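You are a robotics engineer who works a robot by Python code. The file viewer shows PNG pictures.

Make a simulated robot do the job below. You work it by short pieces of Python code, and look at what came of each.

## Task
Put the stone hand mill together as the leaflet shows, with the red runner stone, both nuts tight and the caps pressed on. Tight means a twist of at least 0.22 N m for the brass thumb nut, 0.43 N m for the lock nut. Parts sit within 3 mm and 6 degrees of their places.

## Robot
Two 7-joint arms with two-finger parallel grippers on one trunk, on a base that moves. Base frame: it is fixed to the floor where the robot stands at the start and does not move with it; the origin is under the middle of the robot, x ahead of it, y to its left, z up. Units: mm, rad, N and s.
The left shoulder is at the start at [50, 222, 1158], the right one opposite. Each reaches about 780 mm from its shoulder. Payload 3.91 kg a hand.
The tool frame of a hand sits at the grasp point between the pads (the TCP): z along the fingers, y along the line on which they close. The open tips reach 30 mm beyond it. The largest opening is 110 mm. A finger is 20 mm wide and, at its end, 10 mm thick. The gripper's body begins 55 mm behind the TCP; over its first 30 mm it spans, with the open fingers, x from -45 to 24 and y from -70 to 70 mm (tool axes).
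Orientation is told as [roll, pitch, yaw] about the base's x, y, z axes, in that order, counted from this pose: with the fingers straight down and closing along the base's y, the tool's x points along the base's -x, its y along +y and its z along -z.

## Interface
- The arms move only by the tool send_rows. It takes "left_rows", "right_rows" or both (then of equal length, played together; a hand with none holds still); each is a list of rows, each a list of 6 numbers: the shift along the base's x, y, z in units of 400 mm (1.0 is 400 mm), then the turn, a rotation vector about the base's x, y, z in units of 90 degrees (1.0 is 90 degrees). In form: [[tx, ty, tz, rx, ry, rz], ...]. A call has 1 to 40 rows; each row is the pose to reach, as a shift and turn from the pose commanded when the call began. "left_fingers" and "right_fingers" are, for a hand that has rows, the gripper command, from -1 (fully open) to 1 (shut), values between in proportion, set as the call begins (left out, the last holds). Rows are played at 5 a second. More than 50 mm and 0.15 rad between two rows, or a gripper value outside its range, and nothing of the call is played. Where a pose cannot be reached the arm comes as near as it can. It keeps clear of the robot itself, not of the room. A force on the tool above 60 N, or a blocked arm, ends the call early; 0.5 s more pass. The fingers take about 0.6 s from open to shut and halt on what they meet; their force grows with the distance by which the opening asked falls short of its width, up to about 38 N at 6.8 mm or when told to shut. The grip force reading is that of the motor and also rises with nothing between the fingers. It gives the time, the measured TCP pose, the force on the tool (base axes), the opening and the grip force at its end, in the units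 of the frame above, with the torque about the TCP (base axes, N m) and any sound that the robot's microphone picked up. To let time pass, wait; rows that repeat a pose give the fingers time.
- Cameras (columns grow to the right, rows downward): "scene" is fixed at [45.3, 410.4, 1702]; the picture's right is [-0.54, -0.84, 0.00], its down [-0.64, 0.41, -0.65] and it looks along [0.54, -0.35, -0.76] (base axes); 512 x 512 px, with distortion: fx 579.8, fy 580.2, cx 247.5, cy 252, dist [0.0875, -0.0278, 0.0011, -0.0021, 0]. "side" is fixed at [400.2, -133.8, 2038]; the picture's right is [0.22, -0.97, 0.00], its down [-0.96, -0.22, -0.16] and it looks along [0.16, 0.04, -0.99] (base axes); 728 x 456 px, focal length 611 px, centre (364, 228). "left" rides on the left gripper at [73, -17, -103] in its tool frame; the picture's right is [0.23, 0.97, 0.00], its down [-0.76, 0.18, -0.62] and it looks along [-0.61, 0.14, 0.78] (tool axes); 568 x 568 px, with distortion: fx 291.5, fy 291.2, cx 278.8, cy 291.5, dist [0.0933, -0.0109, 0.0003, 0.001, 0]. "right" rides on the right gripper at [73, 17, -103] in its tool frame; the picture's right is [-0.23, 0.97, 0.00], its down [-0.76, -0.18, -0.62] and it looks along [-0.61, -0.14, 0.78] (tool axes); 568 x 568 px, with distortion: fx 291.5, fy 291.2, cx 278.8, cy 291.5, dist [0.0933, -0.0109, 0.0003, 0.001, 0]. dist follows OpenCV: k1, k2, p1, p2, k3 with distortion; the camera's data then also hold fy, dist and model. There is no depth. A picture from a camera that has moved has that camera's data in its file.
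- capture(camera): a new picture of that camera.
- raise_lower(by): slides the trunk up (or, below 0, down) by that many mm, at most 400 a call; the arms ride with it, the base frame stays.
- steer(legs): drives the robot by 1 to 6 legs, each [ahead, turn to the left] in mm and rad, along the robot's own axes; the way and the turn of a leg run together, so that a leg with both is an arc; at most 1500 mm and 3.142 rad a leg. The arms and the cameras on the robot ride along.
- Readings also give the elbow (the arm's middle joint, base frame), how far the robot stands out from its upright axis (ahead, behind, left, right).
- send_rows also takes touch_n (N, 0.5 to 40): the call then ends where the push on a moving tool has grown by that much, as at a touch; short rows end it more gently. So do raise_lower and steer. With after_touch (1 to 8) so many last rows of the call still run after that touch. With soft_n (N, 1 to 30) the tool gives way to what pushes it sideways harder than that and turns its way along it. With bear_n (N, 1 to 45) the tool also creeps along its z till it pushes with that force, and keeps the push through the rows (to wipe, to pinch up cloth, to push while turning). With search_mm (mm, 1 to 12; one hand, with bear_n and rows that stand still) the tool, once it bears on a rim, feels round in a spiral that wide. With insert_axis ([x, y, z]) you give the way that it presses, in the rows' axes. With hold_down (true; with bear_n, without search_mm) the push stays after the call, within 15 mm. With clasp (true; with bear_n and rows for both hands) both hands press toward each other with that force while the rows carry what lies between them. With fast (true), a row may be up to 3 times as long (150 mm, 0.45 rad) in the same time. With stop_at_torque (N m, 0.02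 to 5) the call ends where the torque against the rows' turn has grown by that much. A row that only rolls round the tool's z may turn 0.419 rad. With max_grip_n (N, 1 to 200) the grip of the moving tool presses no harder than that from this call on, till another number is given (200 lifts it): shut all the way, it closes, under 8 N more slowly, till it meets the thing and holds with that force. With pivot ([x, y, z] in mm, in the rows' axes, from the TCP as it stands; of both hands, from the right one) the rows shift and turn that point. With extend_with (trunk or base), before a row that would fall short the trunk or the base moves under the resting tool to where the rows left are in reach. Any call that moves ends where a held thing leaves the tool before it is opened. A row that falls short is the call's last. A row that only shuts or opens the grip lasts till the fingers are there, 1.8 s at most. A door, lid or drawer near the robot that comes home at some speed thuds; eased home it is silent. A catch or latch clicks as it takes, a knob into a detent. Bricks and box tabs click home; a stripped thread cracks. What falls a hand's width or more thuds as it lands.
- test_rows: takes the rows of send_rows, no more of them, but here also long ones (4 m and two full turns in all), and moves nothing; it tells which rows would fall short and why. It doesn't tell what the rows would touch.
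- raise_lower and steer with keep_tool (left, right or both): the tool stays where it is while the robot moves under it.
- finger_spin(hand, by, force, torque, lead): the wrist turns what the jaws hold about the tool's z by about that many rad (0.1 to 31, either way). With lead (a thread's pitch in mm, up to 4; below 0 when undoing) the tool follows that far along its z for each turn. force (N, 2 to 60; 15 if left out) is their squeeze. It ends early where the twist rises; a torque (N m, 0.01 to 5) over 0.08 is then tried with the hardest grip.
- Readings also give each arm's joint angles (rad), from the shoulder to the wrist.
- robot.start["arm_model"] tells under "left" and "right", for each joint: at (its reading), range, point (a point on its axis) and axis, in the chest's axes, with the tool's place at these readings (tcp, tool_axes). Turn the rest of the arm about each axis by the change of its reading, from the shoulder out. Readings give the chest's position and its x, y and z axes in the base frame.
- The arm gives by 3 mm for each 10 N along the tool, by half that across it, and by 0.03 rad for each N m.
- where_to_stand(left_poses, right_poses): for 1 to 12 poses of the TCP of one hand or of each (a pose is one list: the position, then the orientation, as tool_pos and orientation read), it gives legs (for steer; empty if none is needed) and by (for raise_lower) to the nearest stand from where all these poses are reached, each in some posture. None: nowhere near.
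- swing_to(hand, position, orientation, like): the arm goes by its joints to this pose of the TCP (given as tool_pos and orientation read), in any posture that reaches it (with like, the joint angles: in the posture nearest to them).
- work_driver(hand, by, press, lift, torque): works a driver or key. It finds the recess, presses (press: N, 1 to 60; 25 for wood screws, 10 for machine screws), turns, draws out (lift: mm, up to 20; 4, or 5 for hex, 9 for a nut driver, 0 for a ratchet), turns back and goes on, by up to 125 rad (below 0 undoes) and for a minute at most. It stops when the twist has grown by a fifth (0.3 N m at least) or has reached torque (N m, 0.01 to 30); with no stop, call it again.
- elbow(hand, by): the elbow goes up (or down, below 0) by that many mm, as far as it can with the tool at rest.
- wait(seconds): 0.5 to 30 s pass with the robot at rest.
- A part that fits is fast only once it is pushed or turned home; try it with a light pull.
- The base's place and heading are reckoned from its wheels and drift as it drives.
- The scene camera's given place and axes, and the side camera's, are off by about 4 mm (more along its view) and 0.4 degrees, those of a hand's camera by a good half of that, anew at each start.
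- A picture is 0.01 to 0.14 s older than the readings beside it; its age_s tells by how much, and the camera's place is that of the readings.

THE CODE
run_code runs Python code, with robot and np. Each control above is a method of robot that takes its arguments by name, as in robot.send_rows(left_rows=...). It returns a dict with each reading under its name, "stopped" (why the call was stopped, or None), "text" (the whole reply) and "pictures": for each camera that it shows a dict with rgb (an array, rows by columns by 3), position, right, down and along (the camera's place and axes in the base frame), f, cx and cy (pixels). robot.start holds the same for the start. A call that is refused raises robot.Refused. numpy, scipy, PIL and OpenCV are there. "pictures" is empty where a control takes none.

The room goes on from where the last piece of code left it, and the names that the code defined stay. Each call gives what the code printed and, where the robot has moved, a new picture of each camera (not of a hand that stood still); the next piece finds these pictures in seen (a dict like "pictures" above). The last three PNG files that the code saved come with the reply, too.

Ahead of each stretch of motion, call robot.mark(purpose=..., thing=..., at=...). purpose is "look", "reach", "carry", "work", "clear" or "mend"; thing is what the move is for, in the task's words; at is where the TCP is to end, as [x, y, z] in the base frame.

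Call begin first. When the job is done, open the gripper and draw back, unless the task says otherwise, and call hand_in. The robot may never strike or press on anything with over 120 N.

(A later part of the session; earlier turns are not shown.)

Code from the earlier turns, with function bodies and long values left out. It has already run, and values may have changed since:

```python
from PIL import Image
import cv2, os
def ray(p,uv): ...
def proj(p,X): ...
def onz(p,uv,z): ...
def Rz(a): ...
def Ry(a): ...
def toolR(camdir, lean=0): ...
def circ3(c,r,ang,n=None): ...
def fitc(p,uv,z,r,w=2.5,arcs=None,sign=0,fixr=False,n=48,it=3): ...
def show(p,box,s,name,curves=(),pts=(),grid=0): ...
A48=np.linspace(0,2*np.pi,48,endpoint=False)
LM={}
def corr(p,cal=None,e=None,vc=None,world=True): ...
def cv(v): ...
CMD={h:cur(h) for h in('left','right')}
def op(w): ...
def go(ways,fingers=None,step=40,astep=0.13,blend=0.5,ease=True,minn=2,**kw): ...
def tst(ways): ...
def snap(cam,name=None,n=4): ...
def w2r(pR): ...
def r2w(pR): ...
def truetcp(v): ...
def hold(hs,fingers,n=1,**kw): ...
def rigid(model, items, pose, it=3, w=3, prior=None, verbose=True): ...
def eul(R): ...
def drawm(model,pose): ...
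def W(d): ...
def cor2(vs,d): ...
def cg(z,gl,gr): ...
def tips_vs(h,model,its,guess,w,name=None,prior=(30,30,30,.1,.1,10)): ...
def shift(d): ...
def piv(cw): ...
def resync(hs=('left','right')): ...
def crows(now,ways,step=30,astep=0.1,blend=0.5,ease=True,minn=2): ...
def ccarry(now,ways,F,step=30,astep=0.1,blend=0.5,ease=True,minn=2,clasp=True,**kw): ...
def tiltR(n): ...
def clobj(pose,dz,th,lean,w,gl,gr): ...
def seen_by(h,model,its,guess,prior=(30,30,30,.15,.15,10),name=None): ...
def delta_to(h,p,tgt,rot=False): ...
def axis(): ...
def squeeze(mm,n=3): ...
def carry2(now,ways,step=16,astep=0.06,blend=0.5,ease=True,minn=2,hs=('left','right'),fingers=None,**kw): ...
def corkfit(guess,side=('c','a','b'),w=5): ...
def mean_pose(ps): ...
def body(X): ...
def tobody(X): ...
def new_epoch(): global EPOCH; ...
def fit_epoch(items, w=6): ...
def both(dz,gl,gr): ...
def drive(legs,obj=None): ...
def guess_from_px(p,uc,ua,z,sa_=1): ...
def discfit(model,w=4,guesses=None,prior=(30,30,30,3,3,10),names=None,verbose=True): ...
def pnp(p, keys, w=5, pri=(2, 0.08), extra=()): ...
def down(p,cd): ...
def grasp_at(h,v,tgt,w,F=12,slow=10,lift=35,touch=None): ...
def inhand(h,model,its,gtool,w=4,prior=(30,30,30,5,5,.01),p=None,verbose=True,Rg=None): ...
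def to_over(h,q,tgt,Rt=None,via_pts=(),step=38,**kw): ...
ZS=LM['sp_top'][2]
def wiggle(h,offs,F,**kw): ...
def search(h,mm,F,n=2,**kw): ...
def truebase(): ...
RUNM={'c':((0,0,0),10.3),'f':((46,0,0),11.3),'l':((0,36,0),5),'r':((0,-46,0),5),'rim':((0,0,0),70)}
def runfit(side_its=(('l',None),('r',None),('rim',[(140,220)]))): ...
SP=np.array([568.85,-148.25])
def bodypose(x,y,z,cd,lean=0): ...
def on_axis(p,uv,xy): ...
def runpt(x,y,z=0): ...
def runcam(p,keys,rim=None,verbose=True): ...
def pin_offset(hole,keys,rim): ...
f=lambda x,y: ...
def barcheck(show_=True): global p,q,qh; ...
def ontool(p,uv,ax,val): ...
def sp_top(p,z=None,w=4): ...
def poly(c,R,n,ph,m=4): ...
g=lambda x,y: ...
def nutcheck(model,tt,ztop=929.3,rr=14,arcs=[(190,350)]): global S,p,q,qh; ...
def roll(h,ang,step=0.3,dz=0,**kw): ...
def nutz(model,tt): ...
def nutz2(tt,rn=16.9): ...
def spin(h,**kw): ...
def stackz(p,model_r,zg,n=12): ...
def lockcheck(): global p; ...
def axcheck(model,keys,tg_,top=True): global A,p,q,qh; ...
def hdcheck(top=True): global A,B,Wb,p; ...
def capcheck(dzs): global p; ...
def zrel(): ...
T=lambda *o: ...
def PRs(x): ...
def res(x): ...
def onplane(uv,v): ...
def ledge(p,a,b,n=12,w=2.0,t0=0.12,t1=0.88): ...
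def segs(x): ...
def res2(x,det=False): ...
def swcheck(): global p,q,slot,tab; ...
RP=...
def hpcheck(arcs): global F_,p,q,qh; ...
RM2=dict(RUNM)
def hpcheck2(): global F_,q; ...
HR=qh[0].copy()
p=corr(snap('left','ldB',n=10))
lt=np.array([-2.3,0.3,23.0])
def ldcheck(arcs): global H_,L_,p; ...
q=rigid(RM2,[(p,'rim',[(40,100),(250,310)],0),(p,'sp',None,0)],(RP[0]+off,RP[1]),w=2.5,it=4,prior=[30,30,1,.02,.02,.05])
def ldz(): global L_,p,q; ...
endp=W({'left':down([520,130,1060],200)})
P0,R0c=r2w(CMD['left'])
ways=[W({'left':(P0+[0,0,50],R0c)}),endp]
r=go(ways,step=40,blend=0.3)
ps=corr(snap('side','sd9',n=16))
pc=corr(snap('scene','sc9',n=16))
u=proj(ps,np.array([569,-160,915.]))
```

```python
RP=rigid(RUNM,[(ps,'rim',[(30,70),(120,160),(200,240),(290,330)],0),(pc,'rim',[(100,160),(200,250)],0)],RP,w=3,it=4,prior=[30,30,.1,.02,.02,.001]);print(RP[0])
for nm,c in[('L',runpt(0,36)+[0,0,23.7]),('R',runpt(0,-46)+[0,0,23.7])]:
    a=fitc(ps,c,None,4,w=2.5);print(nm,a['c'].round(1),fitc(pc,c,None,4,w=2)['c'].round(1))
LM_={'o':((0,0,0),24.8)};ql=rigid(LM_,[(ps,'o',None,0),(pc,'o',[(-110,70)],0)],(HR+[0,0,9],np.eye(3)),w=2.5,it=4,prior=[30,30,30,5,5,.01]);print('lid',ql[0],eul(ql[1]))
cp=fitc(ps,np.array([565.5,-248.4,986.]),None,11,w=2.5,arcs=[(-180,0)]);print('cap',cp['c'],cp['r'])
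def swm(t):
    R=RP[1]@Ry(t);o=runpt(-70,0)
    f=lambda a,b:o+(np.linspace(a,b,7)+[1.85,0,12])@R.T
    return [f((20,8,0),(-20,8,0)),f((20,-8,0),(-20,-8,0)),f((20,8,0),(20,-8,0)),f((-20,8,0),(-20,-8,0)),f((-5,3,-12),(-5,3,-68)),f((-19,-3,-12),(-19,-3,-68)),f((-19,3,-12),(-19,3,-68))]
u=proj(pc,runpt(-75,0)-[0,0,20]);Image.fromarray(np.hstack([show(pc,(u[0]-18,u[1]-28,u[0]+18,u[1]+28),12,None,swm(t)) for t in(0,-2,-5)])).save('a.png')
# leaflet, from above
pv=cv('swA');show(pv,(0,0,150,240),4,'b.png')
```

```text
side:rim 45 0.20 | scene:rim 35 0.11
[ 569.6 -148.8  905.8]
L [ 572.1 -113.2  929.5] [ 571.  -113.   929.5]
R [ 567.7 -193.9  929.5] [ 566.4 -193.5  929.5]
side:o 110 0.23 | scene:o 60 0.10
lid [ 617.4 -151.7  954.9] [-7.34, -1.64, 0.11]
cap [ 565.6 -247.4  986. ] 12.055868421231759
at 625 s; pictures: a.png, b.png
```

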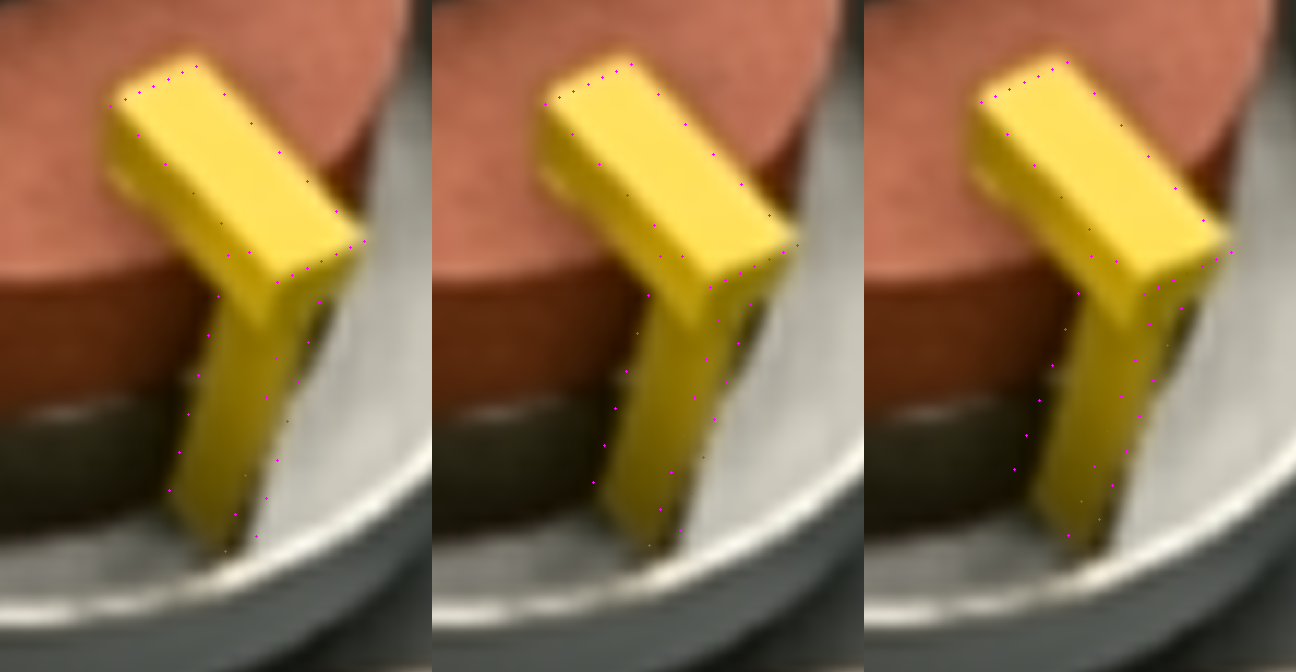

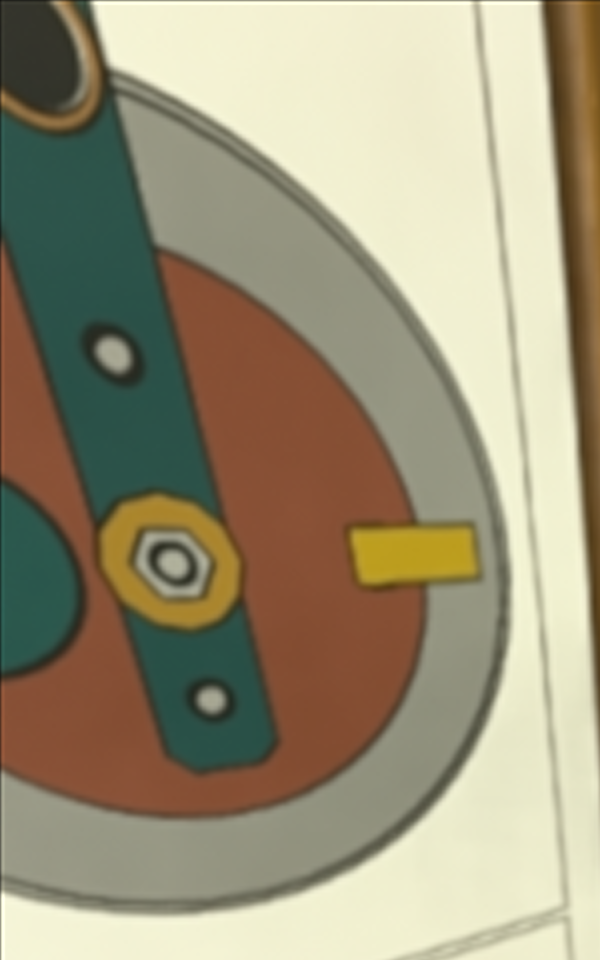

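```python
a0=np.array([739,0,890.]);t_=np.array([149,0,265.]);t_/=np.linalg.norm(t_);n_=np.cross(t_,[0,1,0])
def leaf(pv,uv):
    o,d=ray(pv,uv);X=o+d*((a0-o)@n_)/(d@n_);return np.array([-X[1],(X-a0)@t_])
A_,B_=leaf(pv,(112/4,355/4)),leaf(pv,(210/4,700/4));C_,D_=leaf(pv,(477/4,0.5)),leaf(pv,(567/4,905/4))
print('bar',np.degrees(np.arctan2(*(A_-B_)[::-1])),'frame',np.degrees(np.arctan2(*(C_-D_)[::-1])))
cs=[circ3(HR+[0,0,z],r_,A48) for z,r_ in((9,24.9),(0,24.9),(-22,24))]
u=proj(pc,HR);i1=show(pc,(u[0]-22,u[1]-22,u[0]+22,u[1]+26),12,None,cs);u=proj(ps,HR);i2=show(ps,(u[0]-22,u[1]-24,u[0]+22,u[1]+24),12,None,cs[:2])
Image.fromarray(np.hstack([i1[:570],i2[:570]])).save('a.png')
```

```text
bar -0.16993859249563964 frame -0.2519320075603236
at 625 s; pictures: a.png
```

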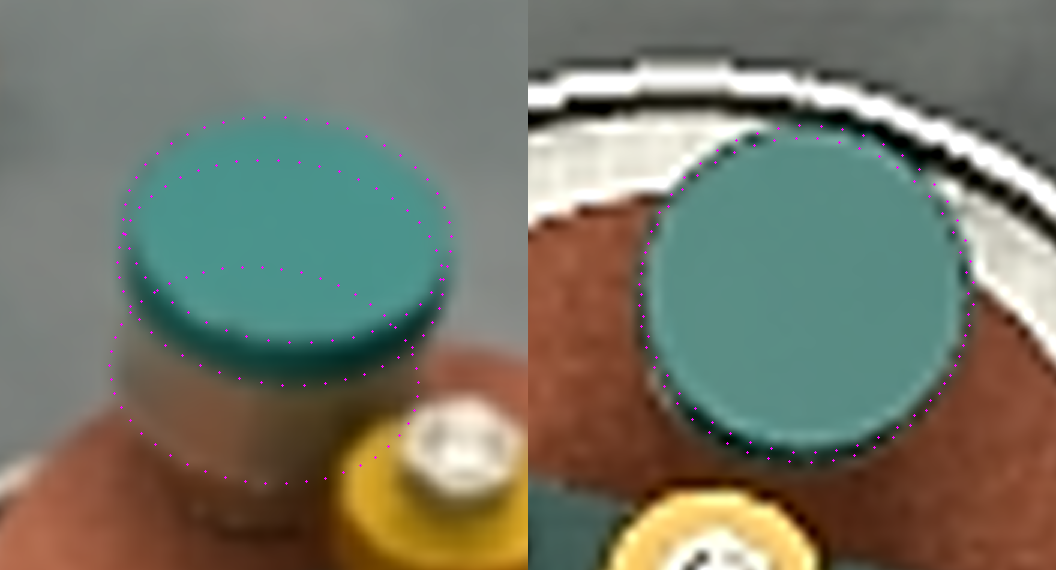

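```python
HC=np.array([565.3,-248.3,972.5])
ways=[W({'left':down([560,-190,1055],200)}),W({'left':down([HC[0],HC[1]+2,1042],200)}),W({'left':down([HC[0],HC[1]+1,1026],200)})]
print(tst(ways+[W({'left':down(HC+[5,0,12],200)})]))
robot.mark(purpose='mend',thing='crank handle',at=list(w2r(down(HC+[0,0,12],200))[0]))
r=go(ways,{'left':op(46)},step=42,blend=0.3)
p=corr(snap('left','fin1',n=10));P_,R_=truetcp(p)
a=fitc(p,np.array([HC[0],HC[1],986.]),None,10.9,w=5,arcs=[(-60,100)],fixr=True);print(P_,a['c'])
def yawm(p):
    o=[]
    for c in(runpt(0,36)+[0,0,23.7],runpt(0,-46)+[0,0,23.7],np.array([*SP[:2],ZS])):
        b=fitc(p,c,None,4,w=4);o.append(None if b is None else b['c']);print(None if b is None else (b['c'].round(1),round(b['r'],2),round(b['rms'],2)))
    return o
o=yawm(p)
show(p,(180,120,568,400),2.3,'a.png',[circ3(a['c'],10.9,A48)]+[circ3(c,4,A48) for c in o if c is not None])
```

```text
every row is in reach
t 627.5 stopped: None
  left [580.0, -243.3, 1025.3] [0.002, 0.0, 0.349] F [-0.2, -0.2, -0.4] T [0.0, 0.0, 0.02] open 46.4 0.1 q [1.532, -0.028, -1.429, 1.517, -1.616, 1.714, -1.319]
  left joints allow a turn about the tool's z of : [1.571, -4.363]
[ 564.8 -244.9 1026.3] [ 567.5 -247.   986. ]
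(array([ 573.3, -111.7,  929.5]), np.float64(4.08), 0.18)
(array([ 567.7, -193.7,  929.5]), np.float64(2.92), 0.44)
(array([ 571.2, -145.7,  957.9]), np.float64(4.31), 0.23)
at 627 s; pictures: scene, left, side, a.png
```

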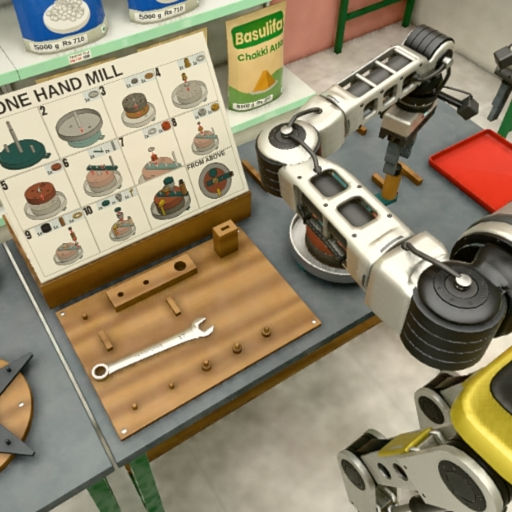

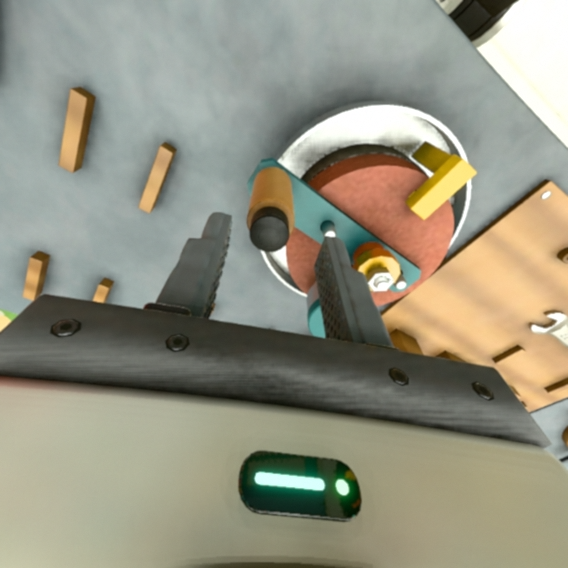

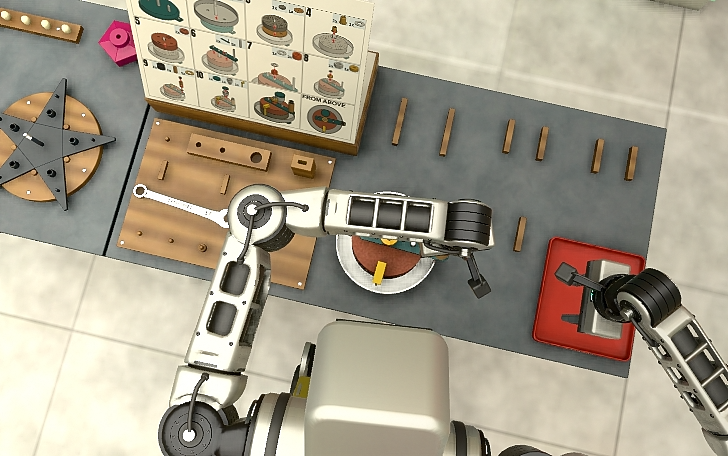

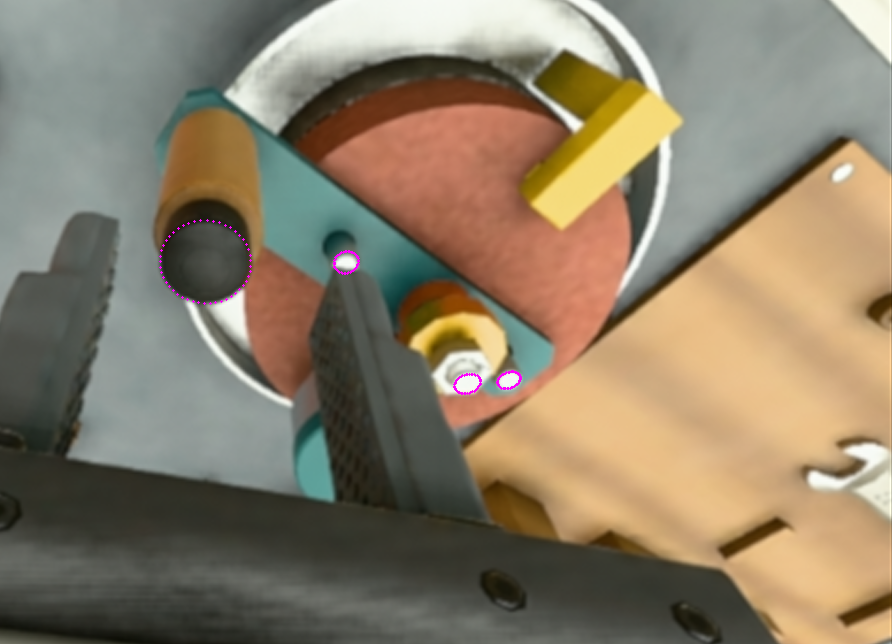

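```python
Rg=toolR(200);tg=(np.array([567.2,-247.2,972.5])-Rg@np.array([0.3,0.35,12]),Rg)
r=grasp_at('left',p,tg,46,F=14)
pc0=corr(snap('scene',n=10));ps0=corr(snap('side',n=10))
robot.mark(purpose='work',thing='crank handle',at=list(CMD['left'][0]+[5,0,0]))
r=go([shift({'left':(5.0,0,0)})],step=1.2,ease=False,touch_n=14)
p=corr(snap('left','fin2',n=10));P_,R_=truetcp(p);print(P_)
ps1=corr(snap('side',n=10))
def swpos(ps):
    u=proj(ps,runpt(-68,0)+[0,0,12]);x0,y0=int(u[0])-12,int(u[1])-18;im=ps['rgb'][y0:y0+36,x0:x0+24].astype(float)
    w=np.clip((im[...,0]+im[...,1])/2-im[...,2]-60,0,None)*(im[...,1]>150);yy,xx=np.mgrid[y0:y0+36,x0:x0+24];c=np.array([(w*xx).sum(),(w*yy).sum()])/w.sum();return onz(ps,c,917.7)
print(swpos(ps0),swpos(ps1))
```

```text
t 631.1 stopped: None
  left [585.5, -245.6, 983.3] [0.002, 0.0, 0.349] F [0.4, -1.1, -0.9] T [-0.01, 0.0, -0.02] open 26.6 11.4 q [1.47, -0.03, -1.492, 1.494, -1.677, 1.646, -1.342]
  left_mean force : [-0.31, 0.15, 0.09]
  right_mean force : [0.13, 0.17, -0.07]
  left joints allow a turn about the tool's z of : [1.571, -4.363]
t 632.4 stopped: None
  left [586.9, -245.2, 984.9] [0.005, 0.004, 0.347] F [-6.1, 2.8, -0.1] T [0.05, 0.06, 0.02] open 26.6 11.3 q [1.471, -0.035, -1.492, 1.48, -1.672, 1.648, -1.354]
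  left joints allow a turn about the tool's z of : [1.571, -4.363]
[ 571.1 -247.2  985.7]
[ 502.4 -145.3  917.7] [ 502.5 -145.5  917.7]
at 632 s; pictures: scene, left, side
```

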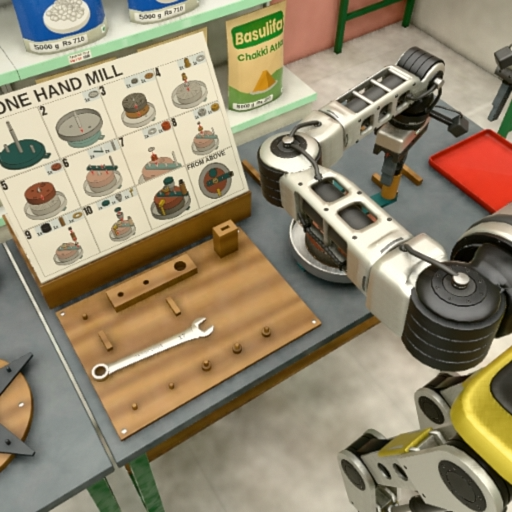

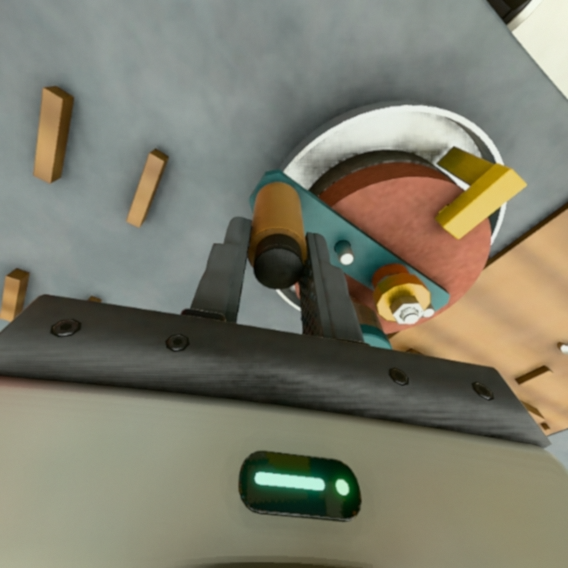

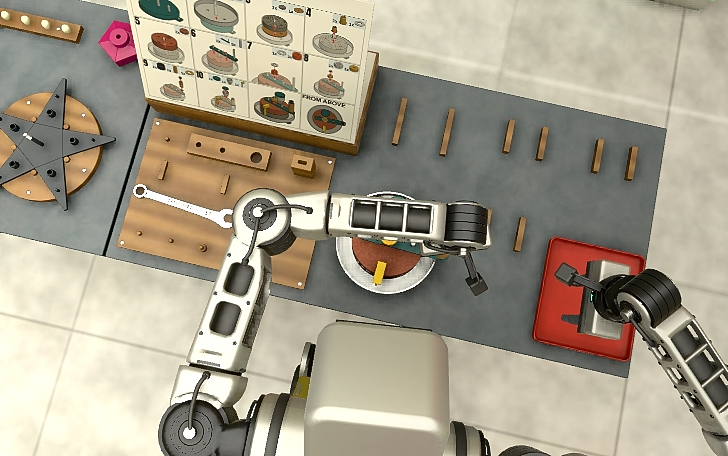

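```python
def crank(p):
    P_,R_=truetcp(p)
    s=fitc(p,np.array([*SP[:2],ZS])+[1.5,1.5,0],None,4.1,w=5)
    a=fitc(p,np.array([P_[0],P_[1],986.]) if P_[2]<1000 else np.array([567.5,-247,986.]),None,10.9,w=6,arcs=[(-60,100)],fixr=True)
    rp=fitc(p,runpt(0,-46)+[1.5,1.5,23.7],None,4,w=4)
    sc=fitc(p,np.array(LM['board_scr']),None,3.5,w=5) if proj(p,np.array(LM['board_scr']))[0]<560 else None
    v=a['c']-s['c'];print('spindle',s['c'].round(1),'cap',a['c'].round(1),'bar yaw %.2f'%np.degrees(np.arctan2(v[0],-v[1])),'pinR',(rp['c']-s['c']).round(1),rp['r'].round(1),None if sc is None else sc['c'])
    return s,a,rp
crank(cv('fin1'));s,a,rp=crank(p)
show(p,(220,130,540,360),2.8,'a.png',[circ3(s['c'],4.1,A48),circ3(a['c'],10.9,A48),circ3(rp['c'],4,A48)])
pc1=corr(snap('scene',n=10));u=proj(pc1,np.array([566,-250,930.]))
Image.fromarray(np.hstack([show(x,(u[0]-20,u[1]-25,u[0]+20,u[1]+25),11,None,[circ3(np.array([565.3,-248.3,z]),13.6,A48) for z in(914,950)]) for x in(pc0,pc1)])).save('b.png')
```

```text
spindle [ 571.2 -145.7  957.9] cap [ 567.5 -247.   986. ] bar yaw -2.07 pinR [ -2.4 -47.6 -28.4] 3.8 [455.8   3.5 828.8]
spindle [ 570.5 -146.9  957.9] cap [ 567.3 -247.4  986. ] bar yaw -1.80 pinR [ -1.7 -46.7 -28.4] 4.1 None
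at 632 s; pictures: a.png, b.png
```

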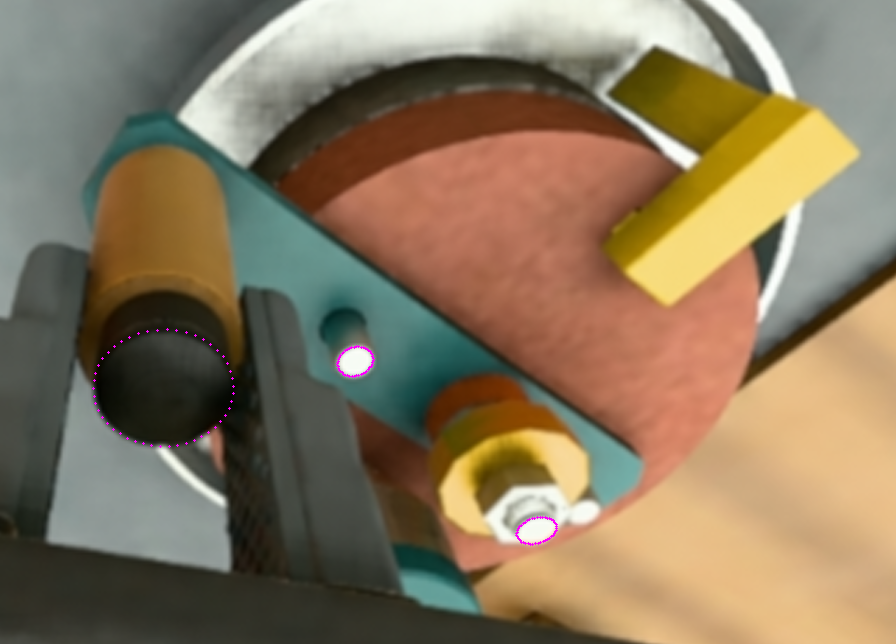

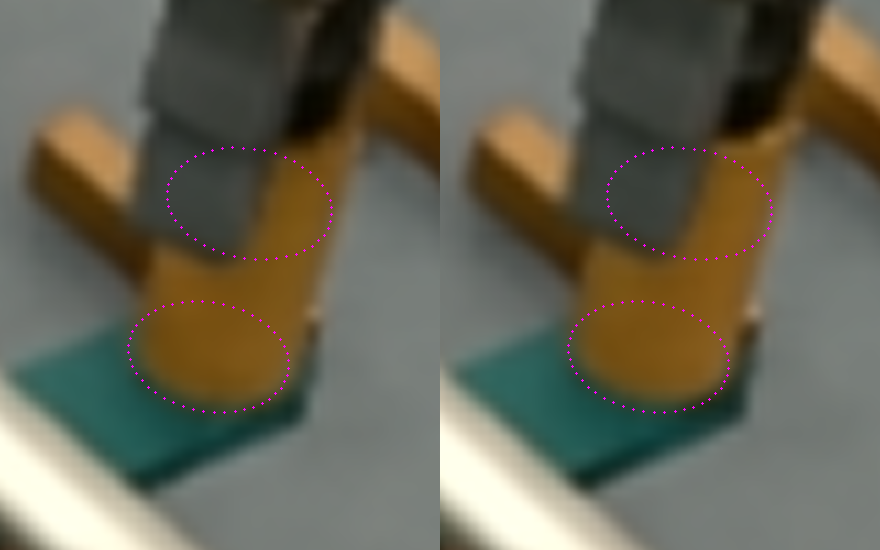

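```python
r=go([shift({'left':(4.5,-0.2,0)})],{'left':1.0},step=0.9,ease=False,touch_n=9,max_grip_n=25)
p=corr(snap('left','fin3',n=10));P_,R_=truetcp(p);print(P_)
ps1=corr(snap('side',n=10));print(swpos(ps0),swpos(ps1))
s,a,rp=crank(p)
show(p,(220,130,540,360),2.8,'a.png',[circ3(s['c'],4.1,A48),circ3(a['c'],10.9,A48),circ3(rp['c'],4,A48)])
```

```text
t 633.8 stopped: None
  left [590.5, -245.1, 985.0] [0.004, 0.003, 0.344] F [-5.5, 4.8, 0.1] T [0.06, 0.05, -0.01] open 26.3 22.0 q [1.473, -0.038, -1.492, 1.459, -1.674, 1.646, -1.374]
  left joints allow a turn about the tool's z of : [1.571, -4.363]
[ 578.  -247.9  986.2]
[ 502.4 -145.3  917.7] [ 502.5 -149.1  917.7]
spindle [ 572.7 -146.9  957.9] cap [ 574.8 -247.7  986. ] bar yaw 1.21 pinR [  0.7 -47.  -28.4] 4.1 None
at 634 s; pictures: scene, left, side, a.png
```

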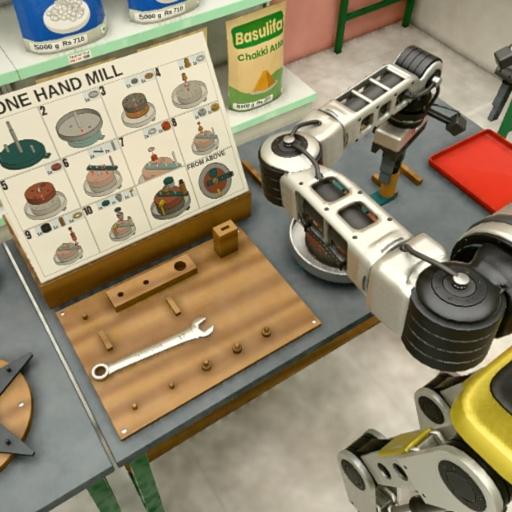

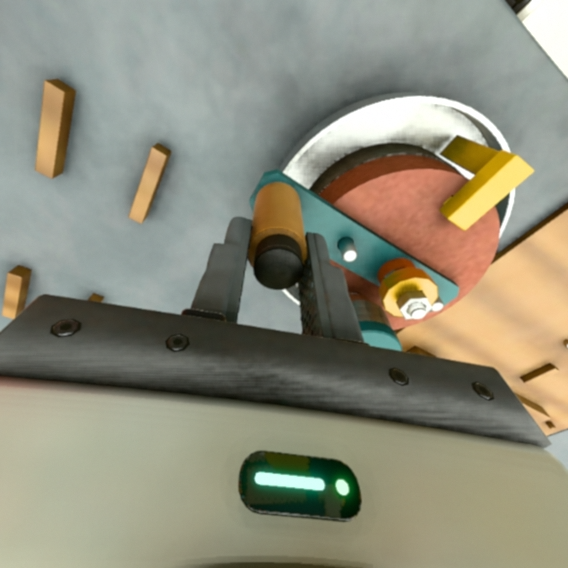

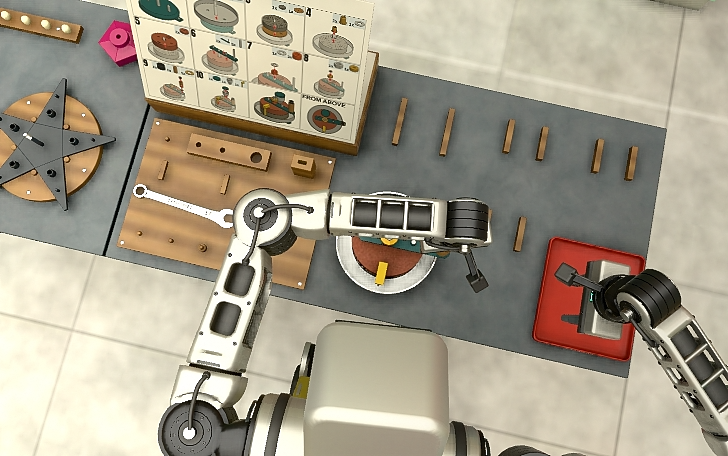

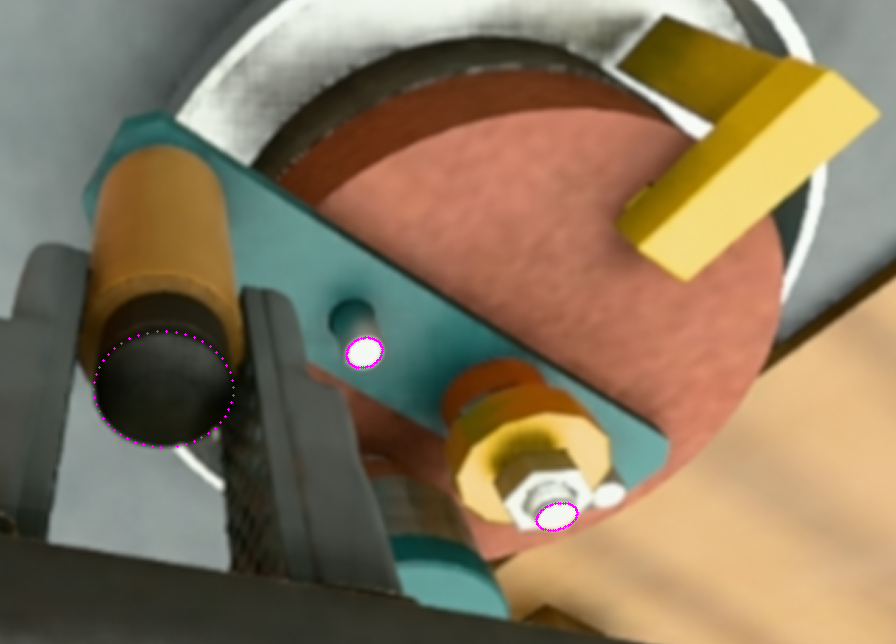

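```python
r=go([shift({'left':(-3.0,0.8,0)})],step=1.5,ease=False)
p=corr(snap('left','fin4',n=10));s,a,rp=crank(p)
robot.mark(purpose='clear',thing='crank handle',at=list(endp['left'][0]))
hold(['left'],{'left':op(60)},show_=False,max_grip_n=200)
P0,R0c=r2w(CMD['left'])
r=go([W({'left':(P0+[0,0,62],R0c)}),endp],step=40,blend=0.3)
ps=corr(snap('side','sd10',n=16));pc=corr(snap('scene','sc10',n=16))
RP=(RP[0],Rz(0))
for nm,c in[('L',runpt(0,36)+[0,0,23.7]),('R',runpt(0,-46)+[0,0,23.7])]:
    print(nm,fitc(ps,c,None,4,w=2.5)['c'].round(1),fitc(pc,c,None,4,w=2)['c'].round(1))
print('sweeper',swpos(ps))
nom=[circ3(np.array([568.85,-248.25,986]),11,A48),circ3(np.array([614.85,-148.25,958.5]),24.9,A48),circ3(np.array([*SP[:2],943]),16.8,A48),circ3(np.array([*SP[:2],905.8]),70,A48)]
u=proj(pc,np.array([569,-160,915.]));show(pc,(u[0]-70,u[1]-70,u[0]+70,u[1]+70),6.5,'a.png',nom)
u=proj(ps,np.array([569,-160,915.]));show(ps,(u[0]-70,u[1]-65,u[0]+70,u[1]+65),6.5,'b.png',nom)
ims=[]
for v in('fin2','fin4'):
    pv=cv(v);s_=fitc(pv,np.array([*SP[:2],ZS])+[2.5,1.5,0],None,4.1,w=5)['c'];
    # view from above, rectified at the thumb nut's top
    g=np.mgrid[-22:22:0.1,-22:22:0.1];X=np.stack([s_[0]-g[0],s_[1]-g[1],np.full(g[0].shape,943.)],-1).reshape(-1,3);uv=proj(pv,X).reshape(*g[0].shape,2).astype(np.float32)
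    ims.append(cv2.remap(pv['rgb'],uv[...,0],uv[...,1],cv2.INTER_CUBIC))
Image.fromarray(np.hstack(ims)).save('c.png')
```

```text
t 634.6 stopped: None
  left [590.2, -245.3, 984.9] [0.002, -0.004, 0.347] F [-0.7, 1.5, 1.5] T [0.09, 0.01, 0.0] open 26.3 21.4 q [1.473, -0.035, -1.492, 1.47, -1.679, 1.644, -1.365]
  left joints allow a turn about the tool's z of : [1.571, -4.363]
spindle [ 571.4 -146.3  957.9] cap [ 573.9 -247.2  986. ] bar yaw 1.43 pinR [  0.7 -47.  -28.4] 4.1 None
t 638.1 stopped: None
  left [538.9, 133.4, 1061.7] [0.0, -0.004, 0.347] F [-0.5, -0.2, -0.4] T [-0.04, -0.03, -0.02] open 60.7 0.0 q [1.463, 1.216, -1.201, 2.108, -1.466, 1.819, -1.965]
  left joints allow a turn about the tool's z of : [1.047, -4.887]
L [ 569.5 -112.9  929.5] [ 569.1 -112.9  929.5]
R [ 570.4 -194.4  929.5] [ 569.5 -194.   929.5]
sweeper [ 502.4 -149.7  917.7]
at 638 s; pictures: scene, left, side, a.png, b.png, c.png
```

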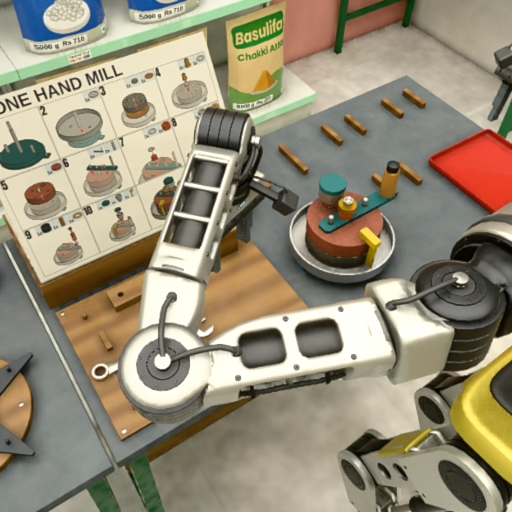

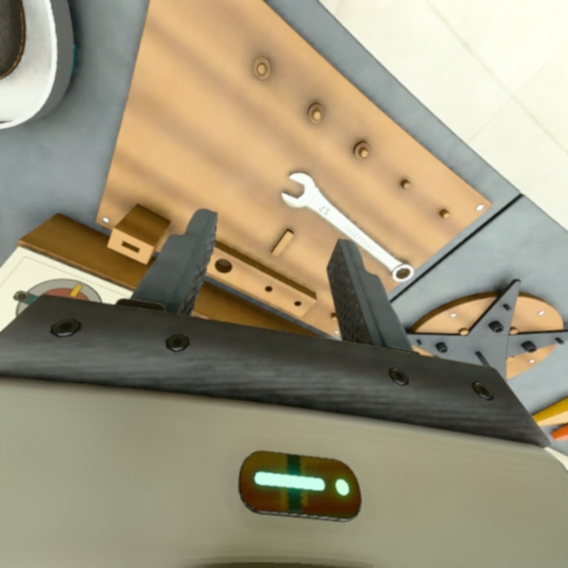

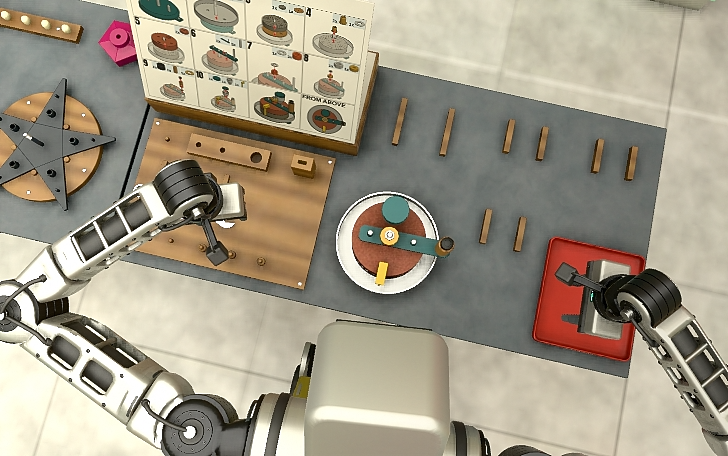

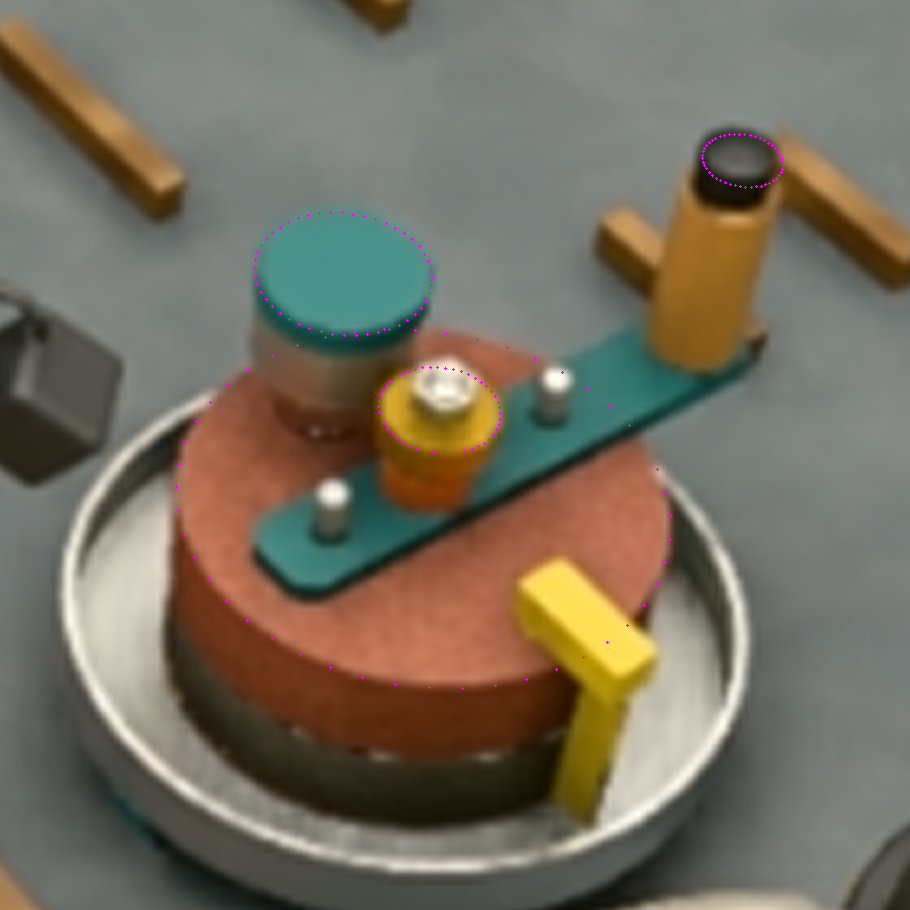

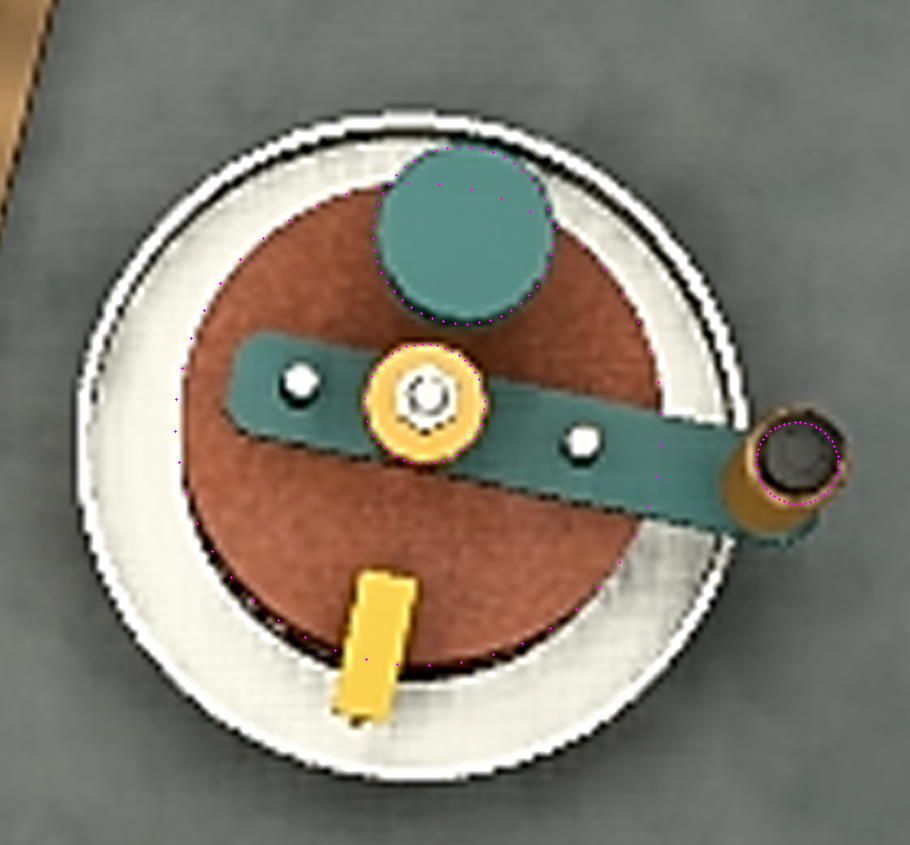

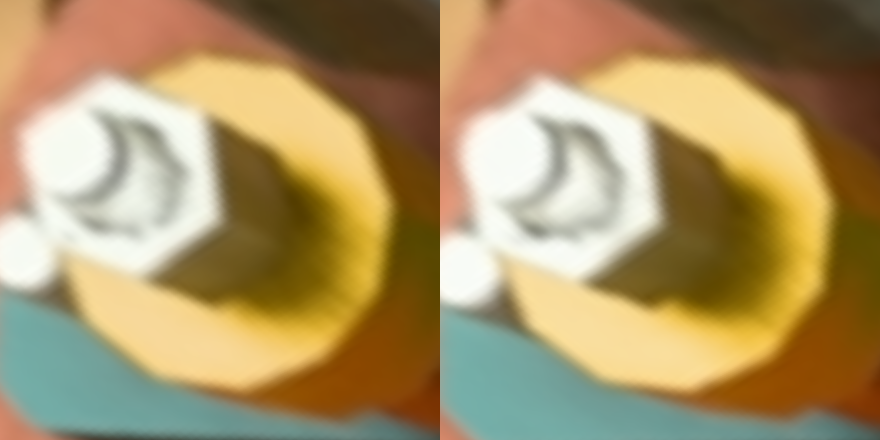

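```python
def baryaw(ps,y0):
    out=[]
    for sx in(15,-15):
        X=[]
        for (t0,t1) in((46,22),(-22,-66)):
            a=np.array([*SP[:2],912])+Rz(y0)@np.array([sx,t0,0]);b=np.array([*SP[:2],912])+Rz(y0)@np.array([sx,t1,0])
            e=ledge(ps,proj(ps,a),proj(ps,b),20,1.2,0,1);X.append(np.array([onz(ps,u,912) for u in e]))
        X=np.concatenate(X);k=np.polyfit(X[:,1]-SP[1],X[:,0]-SP[0],1);out.append((round(-np.degrees(k[0]),2),round(k[1],2)))
    return out
print('before',baryaw(cv('sd9'),-2),'now',baryaw(ps,1.3))
def capc(ps,c):
    u=proj(ps,c);x0,y0=int(u[0])-10,int(u[1])-10;im=ps['rgb'][y0:y0+21,x0:x0+21].astype(float);yy,xx=np.mgrid[y0:y0+21,x0:x0+21]
    w=np.clip(85-im[...,0],0,25)*(np.hypot(xx-u[0],yy-u[1])<7.5);return onz(ps,np.array([(w*xx).sum(),(w*yy).sum()])/w.sum(),c[2])
print(capc(cv('sd9'),np.array([565.6,-248.4,983])),capc(ps,np.array([571.2,-248.4,983])))
a=fitc(pc,np.array([571.2,-248.3,986]),None,11,w=2,arcs=[(-130,50)],fixr=True);b=fitc(cv('sc9'),np.array([565.6,-248.3,986]),None,11,w=2,arcs=[(-130,50)],fixr=True);print(b['c'],a['c'])
```

```text
before [(np.float64(-2.27), np.float64(16.37)), (np.float64(-2.44), np.float64(-14.28))] now [(np.float64(1.1), np.float64(16.29)), (np.float64(0.86), np.float64(-14.12))]
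[ 566.7 -249.3  983. ] [ 572.8 -250.   983. ]
[ 565.5 -249.1  986. ] [ 571.3 -249.2  986. ]
at 638 s; pictures: none, as the robot has not moved
```

Request:
hand_in()

```text
Handed in.
```

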